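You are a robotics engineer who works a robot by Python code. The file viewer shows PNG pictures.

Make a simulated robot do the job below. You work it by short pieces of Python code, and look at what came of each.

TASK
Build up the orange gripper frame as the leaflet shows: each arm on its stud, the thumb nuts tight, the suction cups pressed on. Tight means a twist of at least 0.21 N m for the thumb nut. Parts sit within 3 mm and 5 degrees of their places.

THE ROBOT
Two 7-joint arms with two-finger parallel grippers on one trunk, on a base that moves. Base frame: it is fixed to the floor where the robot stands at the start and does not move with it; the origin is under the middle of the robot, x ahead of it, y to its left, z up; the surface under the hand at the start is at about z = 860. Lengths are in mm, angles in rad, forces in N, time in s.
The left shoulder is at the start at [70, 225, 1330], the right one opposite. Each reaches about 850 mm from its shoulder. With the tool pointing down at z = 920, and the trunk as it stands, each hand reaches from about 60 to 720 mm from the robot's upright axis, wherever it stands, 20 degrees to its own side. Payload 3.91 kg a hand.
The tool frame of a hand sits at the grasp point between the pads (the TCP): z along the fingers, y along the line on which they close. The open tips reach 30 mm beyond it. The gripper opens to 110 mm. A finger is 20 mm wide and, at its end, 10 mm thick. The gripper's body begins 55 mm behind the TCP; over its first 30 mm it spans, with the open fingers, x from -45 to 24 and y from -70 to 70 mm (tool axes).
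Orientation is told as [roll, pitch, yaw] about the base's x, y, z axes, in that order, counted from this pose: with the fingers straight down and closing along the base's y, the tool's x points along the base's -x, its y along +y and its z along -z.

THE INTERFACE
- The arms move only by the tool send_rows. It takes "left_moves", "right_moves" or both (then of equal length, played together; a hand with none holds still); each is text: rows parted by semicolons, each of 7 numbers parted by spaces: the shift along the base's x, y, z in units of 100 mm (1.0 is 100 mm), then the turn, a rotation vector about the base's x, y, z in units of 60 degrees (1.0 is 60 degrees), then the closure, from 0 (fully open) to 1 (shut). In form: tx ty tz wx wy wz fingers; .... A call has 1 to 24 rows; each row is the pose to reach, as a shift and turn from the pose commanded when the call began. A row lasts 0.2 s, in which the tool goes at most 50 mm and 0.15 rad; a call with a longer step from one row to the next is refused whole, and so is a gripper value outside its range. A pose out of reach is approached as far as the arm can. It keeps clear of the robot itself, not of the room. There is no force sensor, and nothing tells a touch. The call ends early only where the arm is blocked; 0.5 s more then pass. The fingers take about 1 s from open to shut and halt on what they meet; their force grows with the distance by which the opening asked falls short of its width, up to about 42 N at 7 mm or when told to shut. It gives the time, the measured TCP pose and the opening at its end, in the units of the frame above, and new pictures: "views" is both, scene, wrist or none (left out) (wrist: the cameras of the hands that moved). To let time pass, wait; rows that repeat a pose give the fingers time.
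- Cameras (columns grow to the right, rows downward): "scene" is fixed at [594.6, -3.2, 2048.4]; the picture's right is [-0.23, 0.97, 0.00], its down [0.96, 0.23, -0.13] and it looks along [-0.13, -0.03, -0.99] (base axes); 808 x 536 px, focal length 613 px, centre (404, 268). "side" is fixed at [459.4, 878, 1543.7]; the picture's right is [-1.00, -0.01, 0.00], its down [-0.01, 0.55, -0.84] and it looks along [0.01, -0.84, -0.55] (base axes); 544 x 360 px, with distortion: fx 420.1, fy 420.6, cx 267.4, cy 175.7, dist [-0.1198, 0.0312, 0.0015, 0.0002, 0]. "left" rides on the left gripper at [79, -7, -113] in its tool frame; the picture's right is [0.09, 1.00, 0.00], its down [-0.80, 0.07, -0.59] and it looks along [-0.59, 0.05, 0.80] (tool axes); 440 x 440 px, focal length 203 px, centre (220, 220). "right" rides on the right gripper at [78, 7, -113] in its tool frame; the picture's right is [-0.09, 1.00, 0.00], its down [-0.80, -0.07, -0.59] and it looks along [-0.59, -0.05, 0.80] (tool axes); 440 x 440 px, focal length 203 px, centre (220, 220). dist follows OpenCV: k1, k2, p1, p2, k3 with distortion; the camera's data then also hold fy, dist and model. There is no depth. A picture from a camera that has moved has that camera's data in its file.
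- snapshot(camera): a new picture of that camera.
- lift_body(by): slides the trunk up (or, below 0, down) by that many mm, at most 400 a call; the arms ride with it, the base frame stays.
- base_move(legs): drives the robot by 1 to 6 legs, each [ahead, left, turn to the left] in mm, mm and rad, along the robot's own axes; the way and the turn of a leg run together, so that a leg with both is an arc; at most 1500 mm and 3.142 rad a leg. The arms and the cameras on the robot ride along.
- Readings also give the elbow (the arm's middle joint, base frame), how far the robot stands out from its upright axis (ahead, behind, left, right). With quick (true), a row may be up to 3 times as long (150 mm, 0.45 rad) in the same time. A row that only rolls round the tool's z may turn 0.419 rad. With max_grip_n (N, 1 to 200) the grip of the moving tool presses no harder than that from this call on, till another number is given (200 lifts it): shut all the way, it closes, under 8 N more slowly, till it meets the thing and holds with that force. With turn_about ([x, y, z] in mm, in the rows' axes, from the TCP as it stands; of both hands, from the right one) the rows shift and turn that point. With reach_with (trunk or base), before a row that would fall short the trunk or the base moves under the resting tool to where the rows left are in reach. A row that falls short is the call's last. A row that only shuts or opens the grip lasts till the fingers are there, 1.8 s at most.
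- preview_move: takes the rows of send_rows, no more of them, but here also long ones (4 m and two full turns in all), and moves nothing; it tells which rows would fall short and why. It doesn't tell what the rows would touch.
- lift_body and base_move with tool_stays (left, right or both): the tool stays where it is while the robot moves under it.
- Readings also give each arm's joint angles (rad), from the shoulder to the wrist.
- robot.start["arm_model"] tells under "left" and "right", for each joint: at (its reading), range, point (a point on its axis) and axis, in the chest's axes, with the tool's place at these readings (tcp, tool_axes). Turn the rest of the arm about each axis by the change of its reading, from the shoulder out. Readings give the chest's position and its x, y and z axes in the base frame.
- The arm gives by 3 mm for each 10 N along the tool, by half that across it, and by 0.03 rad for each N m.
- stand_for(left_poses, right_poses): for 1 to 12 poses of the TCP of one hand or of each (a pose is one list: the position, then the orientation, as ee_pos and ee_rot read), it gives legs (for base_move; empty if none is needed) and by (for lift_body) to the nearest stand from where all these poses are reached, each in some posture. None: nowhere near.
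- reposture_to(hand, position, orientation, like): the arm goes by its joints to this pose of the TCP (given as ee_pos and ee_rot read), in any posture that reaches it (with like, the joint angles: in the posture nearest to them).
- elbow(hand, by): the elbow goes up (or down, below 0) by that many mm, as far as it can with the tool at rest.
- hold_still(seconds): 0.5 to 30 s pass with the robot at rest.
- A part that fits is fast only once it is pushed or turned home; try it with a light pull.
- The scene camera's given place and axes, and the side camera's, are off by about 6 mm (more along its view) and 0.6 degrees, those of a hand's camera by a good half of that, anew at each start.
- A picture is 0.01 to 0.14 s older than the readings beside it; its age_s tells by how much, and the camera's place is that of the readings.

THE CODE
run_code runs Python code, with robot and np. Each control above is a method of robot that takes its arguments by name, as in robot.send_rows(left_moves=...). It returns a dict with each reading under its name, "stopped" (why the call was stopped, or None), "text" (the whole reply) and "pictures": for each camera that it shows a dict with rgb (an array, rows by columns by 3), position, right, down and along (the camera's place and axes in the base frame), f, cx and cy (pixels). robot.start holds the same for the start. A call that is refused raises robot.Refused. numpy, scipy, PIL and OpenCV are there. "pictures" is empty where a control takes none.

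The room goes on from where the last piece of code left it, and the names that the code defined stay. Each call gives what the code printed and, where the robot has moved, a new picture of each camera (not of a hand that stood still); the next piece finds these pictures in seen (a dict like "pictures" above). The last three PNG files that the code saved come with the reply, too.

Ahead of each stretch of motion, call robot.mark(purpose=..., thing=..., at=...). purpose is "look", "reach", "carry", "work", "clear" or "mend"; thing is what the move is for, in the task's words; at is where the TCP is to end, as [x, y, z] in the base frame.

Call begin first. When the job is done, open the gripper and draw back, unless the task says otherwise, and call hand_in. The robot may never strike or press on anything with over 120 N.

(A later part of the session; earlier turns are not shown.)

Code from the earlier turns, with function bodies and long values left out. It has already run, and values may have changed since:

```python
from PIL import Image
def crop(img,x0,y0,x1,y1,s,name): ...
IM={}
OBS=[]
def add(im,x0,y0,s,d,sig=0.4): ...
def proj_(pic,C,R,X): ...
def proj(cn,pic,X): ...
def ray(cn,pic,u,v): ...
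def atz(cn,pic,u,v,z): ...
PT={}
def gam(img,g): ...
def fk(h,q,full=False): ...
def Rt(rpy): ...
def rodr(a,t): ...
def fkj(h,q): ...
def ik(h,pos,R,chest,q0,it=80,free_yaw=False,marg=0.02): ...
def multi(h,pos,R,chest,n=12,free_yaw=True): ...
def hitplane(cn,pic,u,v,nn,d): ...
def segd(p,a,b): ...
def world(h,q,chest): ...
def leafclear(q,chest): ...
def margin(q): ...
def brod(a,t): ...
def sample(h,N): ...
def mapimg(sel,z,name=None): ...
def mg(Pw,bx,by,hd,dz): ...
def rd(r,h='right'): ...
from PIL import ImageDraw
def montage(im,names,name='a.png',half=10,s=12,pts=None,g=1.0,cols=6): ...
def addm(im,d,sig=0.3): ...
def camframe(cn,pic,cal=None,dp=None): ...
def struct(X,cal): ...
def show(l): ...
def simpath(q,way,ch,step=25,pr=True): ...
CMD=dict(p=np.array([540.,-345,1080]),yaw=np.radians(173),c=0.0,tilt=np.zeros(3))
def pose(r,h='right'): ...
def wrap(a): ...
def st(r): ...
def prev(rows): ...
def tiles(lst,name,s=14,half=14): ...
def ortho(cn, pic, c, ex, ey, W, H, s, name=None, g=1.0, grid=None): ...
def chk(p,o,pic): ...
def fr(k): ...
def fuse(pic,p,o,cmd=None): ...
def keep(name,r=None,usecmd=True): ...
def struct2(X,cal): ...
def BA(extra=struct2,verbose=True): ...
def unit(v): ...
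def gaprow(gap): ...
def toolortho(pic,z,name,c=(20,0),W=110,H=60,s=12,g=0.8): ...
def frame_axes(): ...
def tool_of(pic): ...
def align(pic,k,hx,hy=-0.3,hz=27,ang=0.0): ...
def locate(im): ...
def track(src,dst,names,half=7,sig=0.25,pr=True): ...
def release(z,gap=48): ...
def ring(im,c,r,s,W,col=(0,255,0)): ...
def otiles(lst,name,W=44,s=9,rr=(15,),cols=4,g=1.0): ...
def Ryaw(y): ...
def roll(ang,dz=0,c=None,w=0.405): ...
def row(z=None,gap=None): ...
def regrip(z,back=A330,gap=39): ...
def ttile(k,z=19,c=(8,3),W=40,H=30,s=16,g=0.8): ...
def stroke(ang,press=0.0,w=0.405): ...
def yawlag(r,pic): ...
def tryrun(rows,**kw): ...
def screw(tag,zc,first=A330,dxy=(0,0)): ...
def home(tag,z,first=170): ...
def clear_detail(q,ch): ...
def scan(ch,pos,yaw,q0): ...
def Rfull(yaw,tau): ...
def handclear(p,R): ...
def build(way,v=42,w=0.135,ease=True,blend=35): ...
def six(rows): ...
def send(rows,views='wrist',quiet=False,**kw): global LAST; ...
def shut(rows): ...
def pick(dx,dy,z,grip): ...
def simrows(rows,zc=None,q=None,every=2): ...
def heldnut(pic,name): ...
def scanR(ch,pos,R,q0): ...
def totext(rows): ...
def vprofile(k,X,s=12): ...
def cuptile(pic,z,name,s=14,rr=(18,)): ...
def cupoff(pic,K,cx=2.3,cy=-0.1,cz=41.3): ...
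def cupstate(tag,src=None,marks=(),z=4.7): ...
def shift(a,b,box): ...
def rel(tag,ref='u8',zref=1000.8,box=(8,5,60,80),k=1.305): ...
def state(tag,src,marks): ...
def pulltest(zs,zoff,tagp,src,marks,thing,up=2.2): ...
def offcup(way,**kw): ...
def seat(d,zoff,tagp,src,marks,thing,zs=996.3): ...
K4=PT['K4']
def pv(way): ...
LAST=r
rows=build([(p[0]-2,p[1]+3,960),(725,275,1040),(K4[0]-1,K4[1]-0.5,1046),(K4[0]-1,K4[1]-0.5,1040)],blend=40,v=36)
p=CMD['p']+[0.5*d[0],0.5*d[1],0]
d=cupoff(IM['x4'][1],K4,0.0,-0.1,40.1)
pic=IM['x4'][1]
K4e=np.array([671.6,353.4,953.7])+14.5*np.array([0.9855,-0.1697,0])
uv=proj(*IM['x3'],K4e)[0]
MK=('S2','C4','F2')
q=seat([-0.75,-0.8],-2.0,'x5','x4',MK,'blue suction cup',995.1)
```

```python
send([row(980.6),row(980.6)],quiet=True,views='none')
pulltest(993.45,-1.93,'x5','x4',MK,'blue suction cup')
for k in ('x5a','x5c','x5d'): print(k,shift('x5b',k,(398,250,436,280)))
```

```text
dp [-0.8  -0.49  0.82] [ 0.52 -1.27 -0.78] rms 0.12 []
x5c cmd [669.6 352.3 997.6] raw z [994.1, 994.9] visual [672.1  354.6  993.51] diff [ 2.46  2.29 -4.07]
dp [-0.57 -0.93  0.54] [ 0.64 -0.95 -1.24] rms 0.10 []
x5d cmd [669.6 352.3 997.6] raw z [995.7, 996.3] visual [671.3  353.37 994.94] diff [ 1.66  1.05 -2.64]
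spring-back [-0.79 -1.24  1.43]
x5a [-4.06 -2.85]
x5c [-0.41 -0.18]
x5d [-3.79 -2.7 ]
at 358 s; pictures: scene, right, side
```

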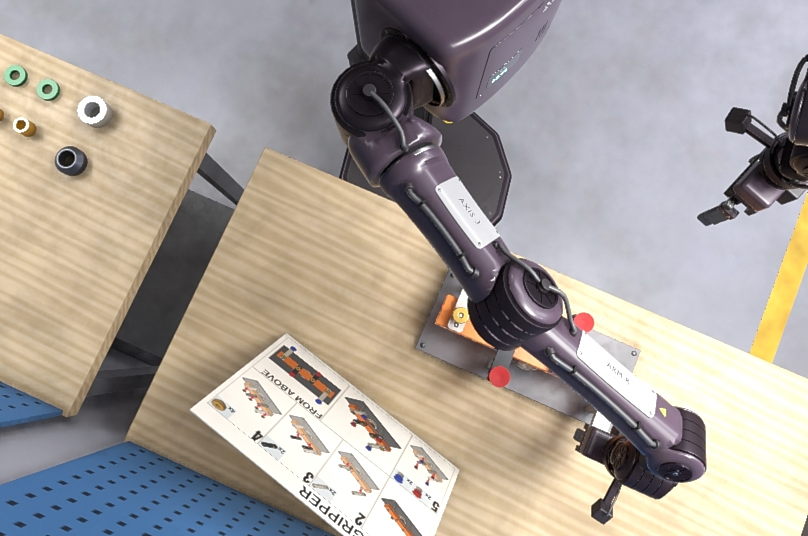

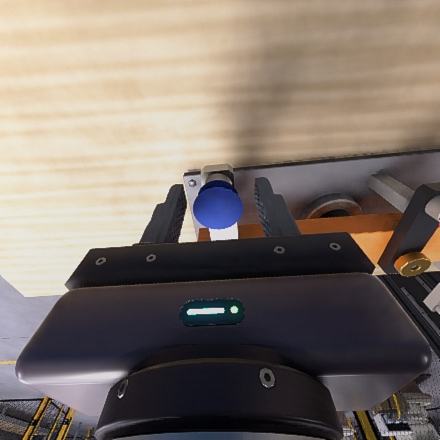

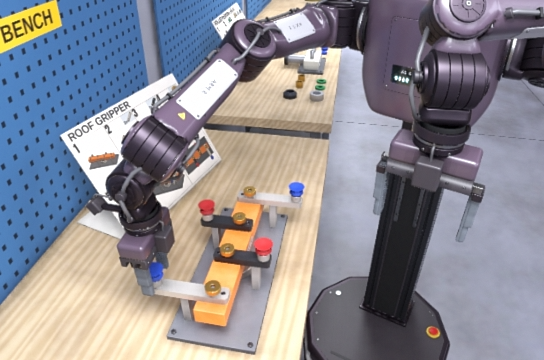

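```python
for k in ('x5a','x5c','x5d'):
    print(k,'arm end',shift('x5b',k,(202,160,238,173)),'cup',shift('x5b',k,(196,180,246,234)),'nut2',shift('x5b',k,(398,250,436,280)),'foot',shift('x5b',k,(362,168,395,198)),'flange',shift('x5b',k,(302,192,365,214)),'wood',shift('x5b',k,(20,10,420,140)))
ims=[np.array(crop(IM[k][1]['rgb'],180,150,260,240,6,'a.png')) for k in ['x5a','x5b','x5c']]
Image.fromarray(np.hstack(ims)).save('a.png')
```

```text
x5a arm end [-0.26 -2.66] cup [-0.01 -0.05] nut2 [-4.06 -2.85] foot [-2.41 -1.67] flange [-1.96 -1.99] wood [ 0.21 -0.84]
x5c arm end [ 0.1  -0.18] cup [0.05 0.01] nut2 [-0.41 -0.18] foot [-0.33  0.05] flange [-0.33  0.  ] wood [-0.04 -0.06]
x5d arm end [-1.63 -1.61] cup [-1.27 -1.46] nut2 [-3.79 -2.7 ] foot [-2.56 -1.92] flange [-2.13 -1.98] wood [-3.13 -1.95]
at 358 s; pictures: a.png
```

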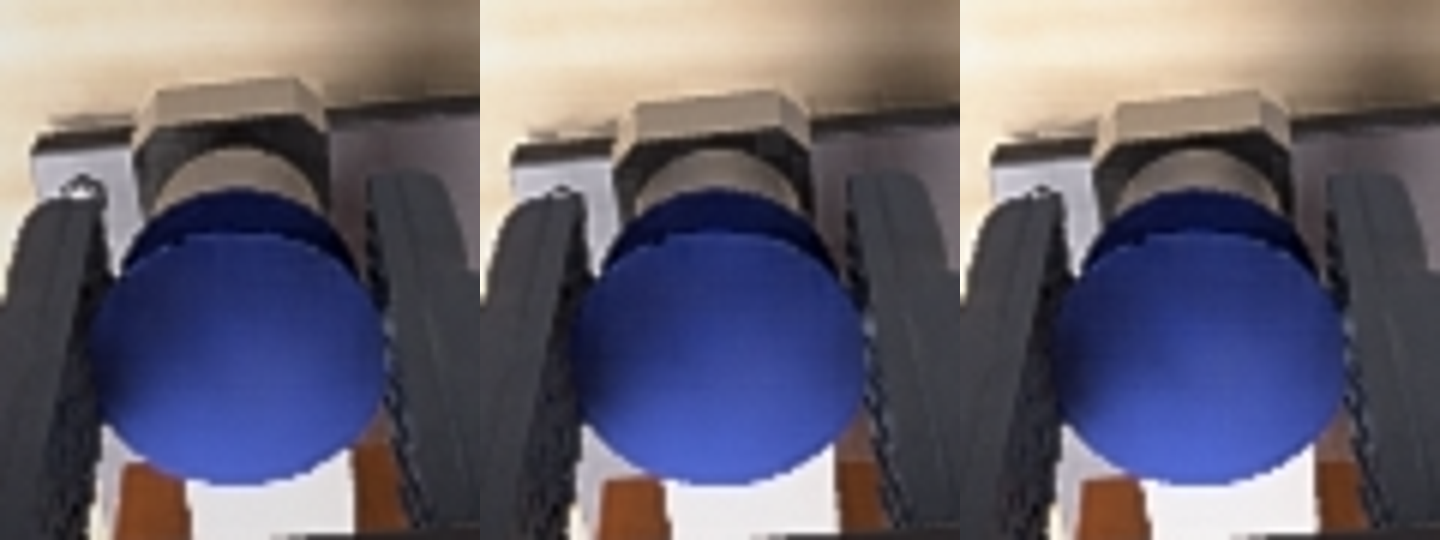

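```python
CMD['p']=CMD['p']+np.array([1.7,1.0,-2.0])
rows=offcup([(660,300,1085,None,110),(590,-110,1100)],blend=50)
print(rows[:,:3].round(0)); qq=simrows(rows,every=4)
robot.mark(purpose='clear',thing='the finished gripper frame',at=[590,-110,1100])
tx=robot.preview_move(right_moves=totext(rows[:24]))['text']; print(tx)
```

```text
[[ 671.  353. 1013.]
 [ 671.  353. 1034.]
 [ 668.  338. 1048.]
 [ 662.  309. 1073.]
 [ 656.  274. 1086.]
 [ 649.  236. 1087.]
 [ 643.  198. 1089.]
 [ 636.  160. 1090.]
 [ 630.  122. 1092.]
 [ 623.   84. 1093.]
 [ 617.   46. 1094.]
 [ 610.    8. 1096.]
 [ 604.  -30. 1097.]
 [ 597.  -68. 1098.]
 [ 592.  -97. 1100.]
 [ 590. -110. 1100.]]
[ 671.  353. 1013.] [ 1.62  0.19 -2.39  0.42 -1.23  0.75 -0.01] e0 [425, 377, 369, 369] (271, 249, 1068, 396)
[ 656.  274. 1086.] [ 1.91  0.66 -2.1   1.16 -1.39  0.37  0.11] e0 [391, 363, 343, 329] (229, 251, 1141, 315)
[ 630.  122. 1092.] [ 2.25  1.17 -2.28  1.81 -1.44  0.22  0.22] e0 [331, 327, 304, 285] (186, 251, 1147, 161)
[ 604.  -30. 1097.] [ 2.42  1.39 -2.55  2.   -1.45  0.11  0.19] e97 [295, 295, 280, 275] (154, 251, 1152, 7)
[ 590. -110. 1100.] [ 1.08  2.18 -1.08  2.32 -1.43  0.25 -0.12] e0 [345, 284, 255, 214] (138, 251, 1155, -74)
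right hand would fall short: row 11, 12, 13, 14, 15, 16 (row 11: joint 3, 5 at its end (1 is at the shoulder); short by 36.0 mm and 0.0 rad; another posture of the arm reaches the last pose; with reach_with the robot looks for a place from which the rows are in reach)
at 358 s; pictures: scene, side
```

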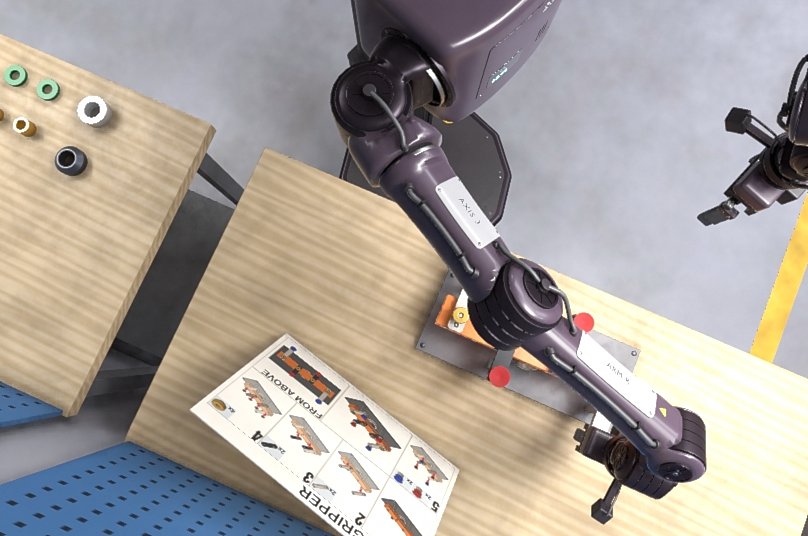

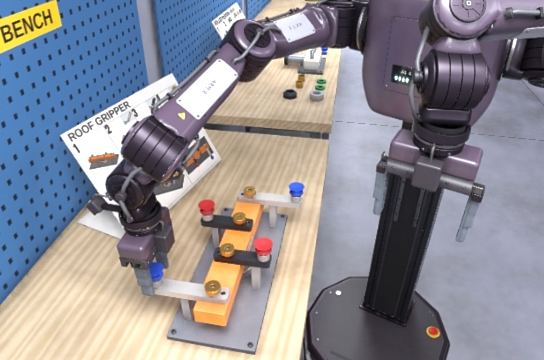

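```python
ok=None
for end in [(660,270,1150),(665,280,1130),(660,280,1105)]:
    rows=offcup([(668,330,1075,None,85),end+(None,110)],blend=30)
    tx=robot.preview_move(right_moves=totext(rows[:24]))['text']; print(end,tx)
    if 'every row' in tx: ok=end; break
if ok:
    robot.mark(purpose='clear',thing='the finished gripper frame',at=list(ok))
    r=send(rows,views='both')
    s=robot.snapshot(camera='side')['pictures']['side']['rgb']
    crop(s,130,165,330,355,5,'a.png')
    s=robot.snapshot(camera='right')['pictures']['right']['rgb']
    crop(s,0,40,440,300,3,'b.png')
```

```text
(660, 270, 1150) every row is in reach
t 360.2 pos [ 659.5  270.6 1151.4] err [-0.5  0.6  1.4] rot [0.0, -0.005, 2.965] yawerr -0.002 gap 109.9 q [ 2.12  0.62 -2.26  1.18 -1.43  0.53  0.1 ] chest z 1311.6
at 360 s; pictures: scene, right, side, a.png, b.png
```

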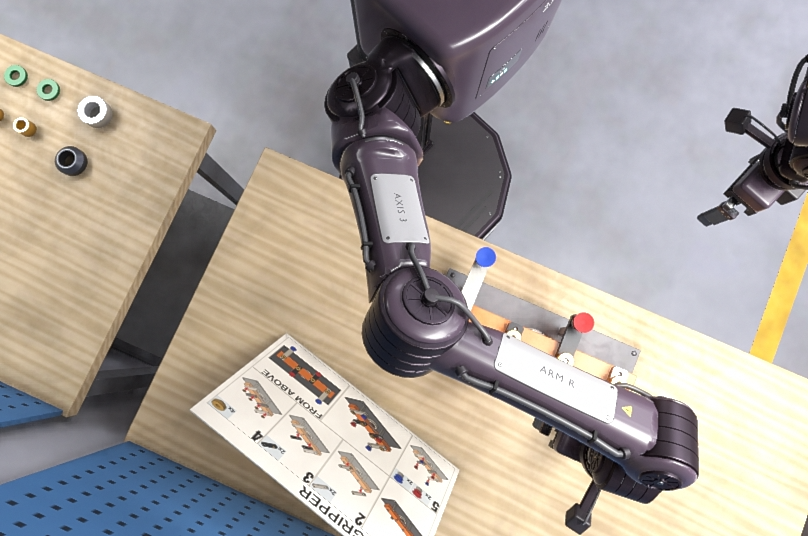

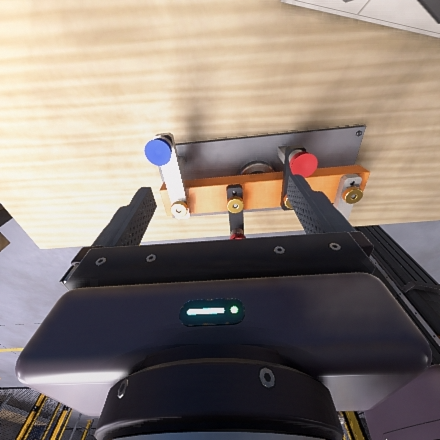

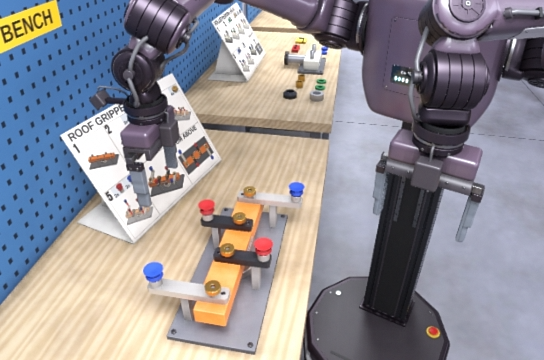

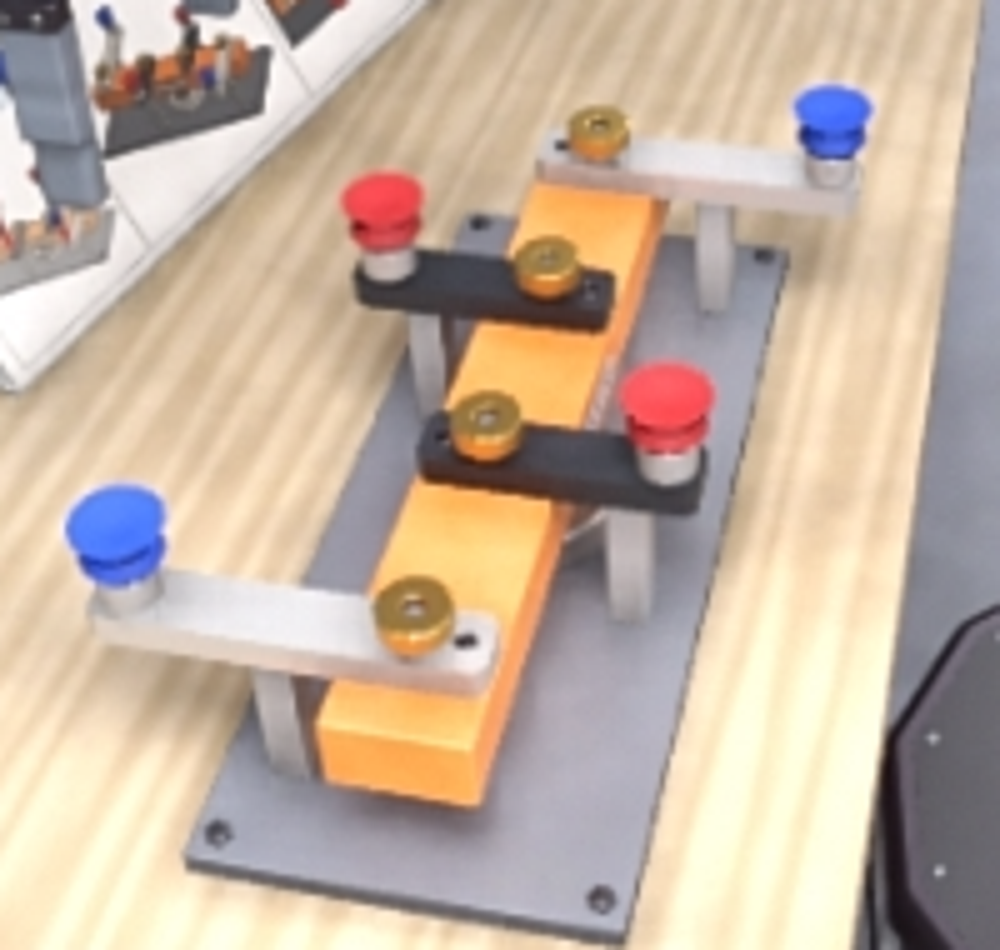

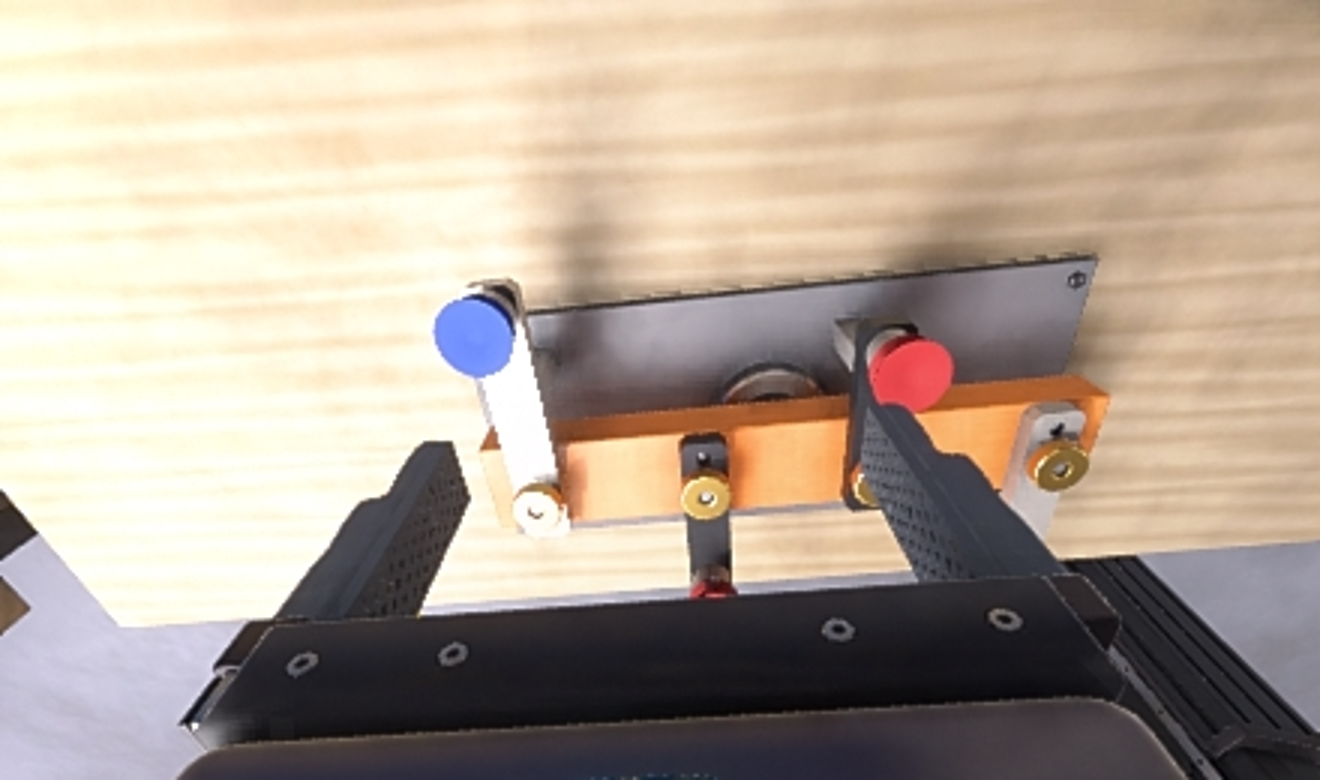

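```python
pic=keep('z1',usecmd=False)
im=Image.fromarray(pic['rgb']).resize((1760,1760),Image.BICUBIC); d=ImageDraw.Draw(im)
th=np.linspace(0,2*np.pi,60)
def circ(P,z,r_):
    uv=proj(*IM['z1'],np.c_[P[0]+r_*np.cos(th),P[1]+r_*np.sin(th),np.full(60,z)])*4
    d.line([tuple(a) for a in uv],fill=(0,255,0))
for k in ('K2','K4'): circ(PT[k],991.3,18)
for k in ('S1','S3','S4'): circ(PT[k],969,15)
im.crop((520,480,1520,960)).resize((1500,720),Image.BICUBIC).save('a.png')
sc=robot.snapshot(camera='scene')['pictures']['scene']['rgb']
a=crop(sc,185,325,470,536,4,'b.png').rotate(180); a.save('b.png')
```

```text
at 360 s; pictures: a.png, b.png
```

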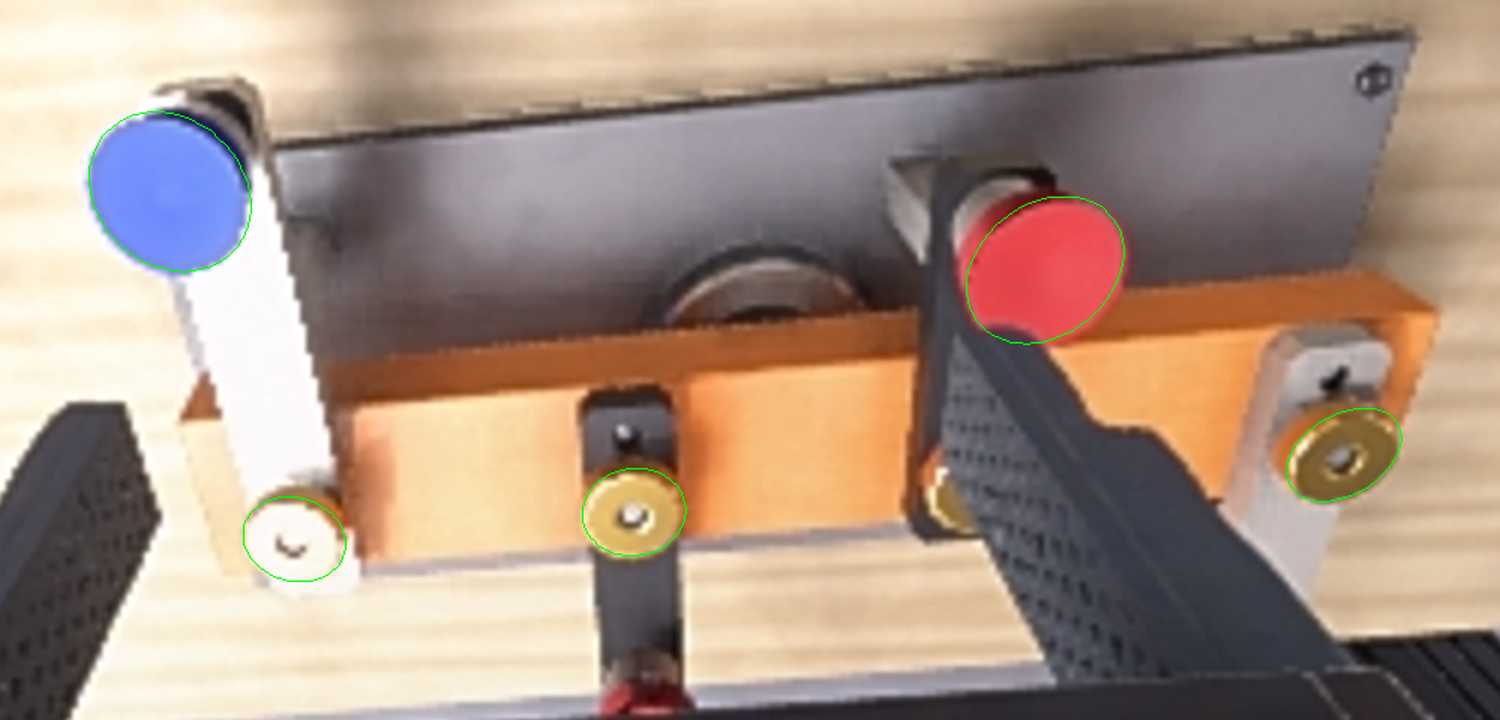

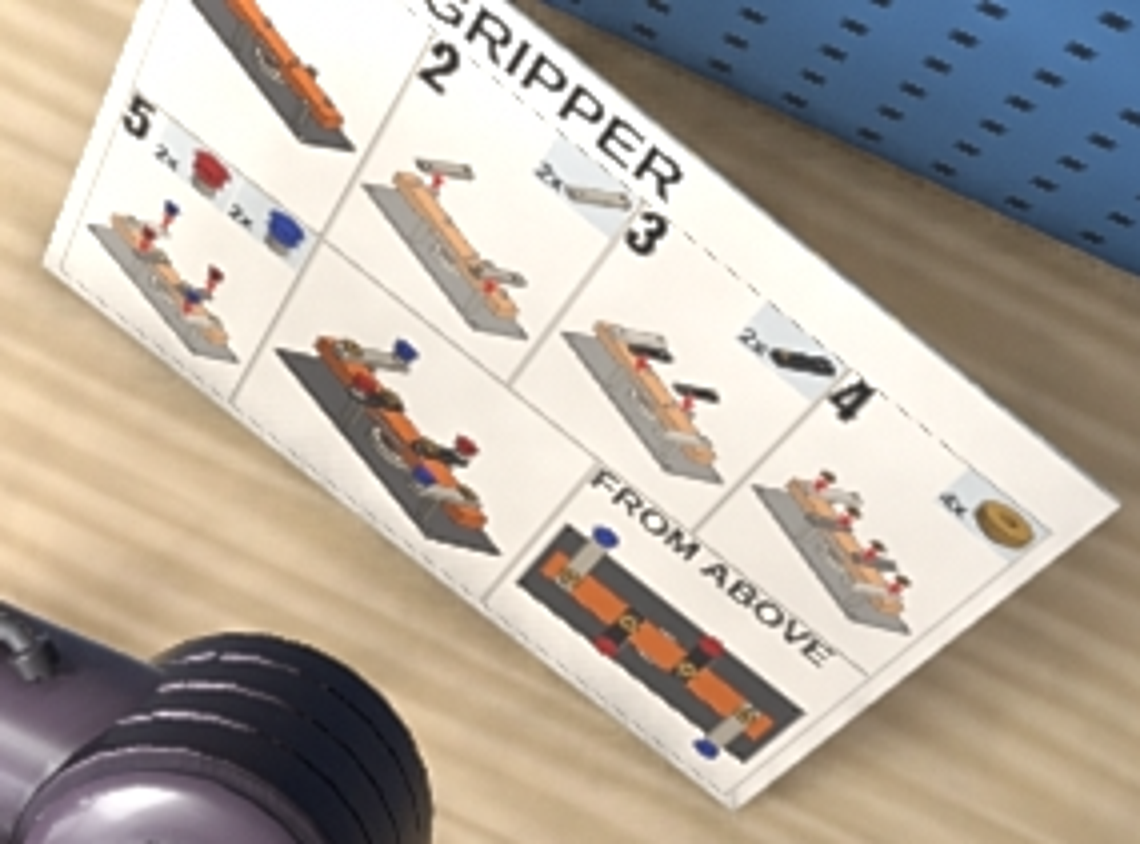

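Request:
hand_in()

```text
Handed in.
```

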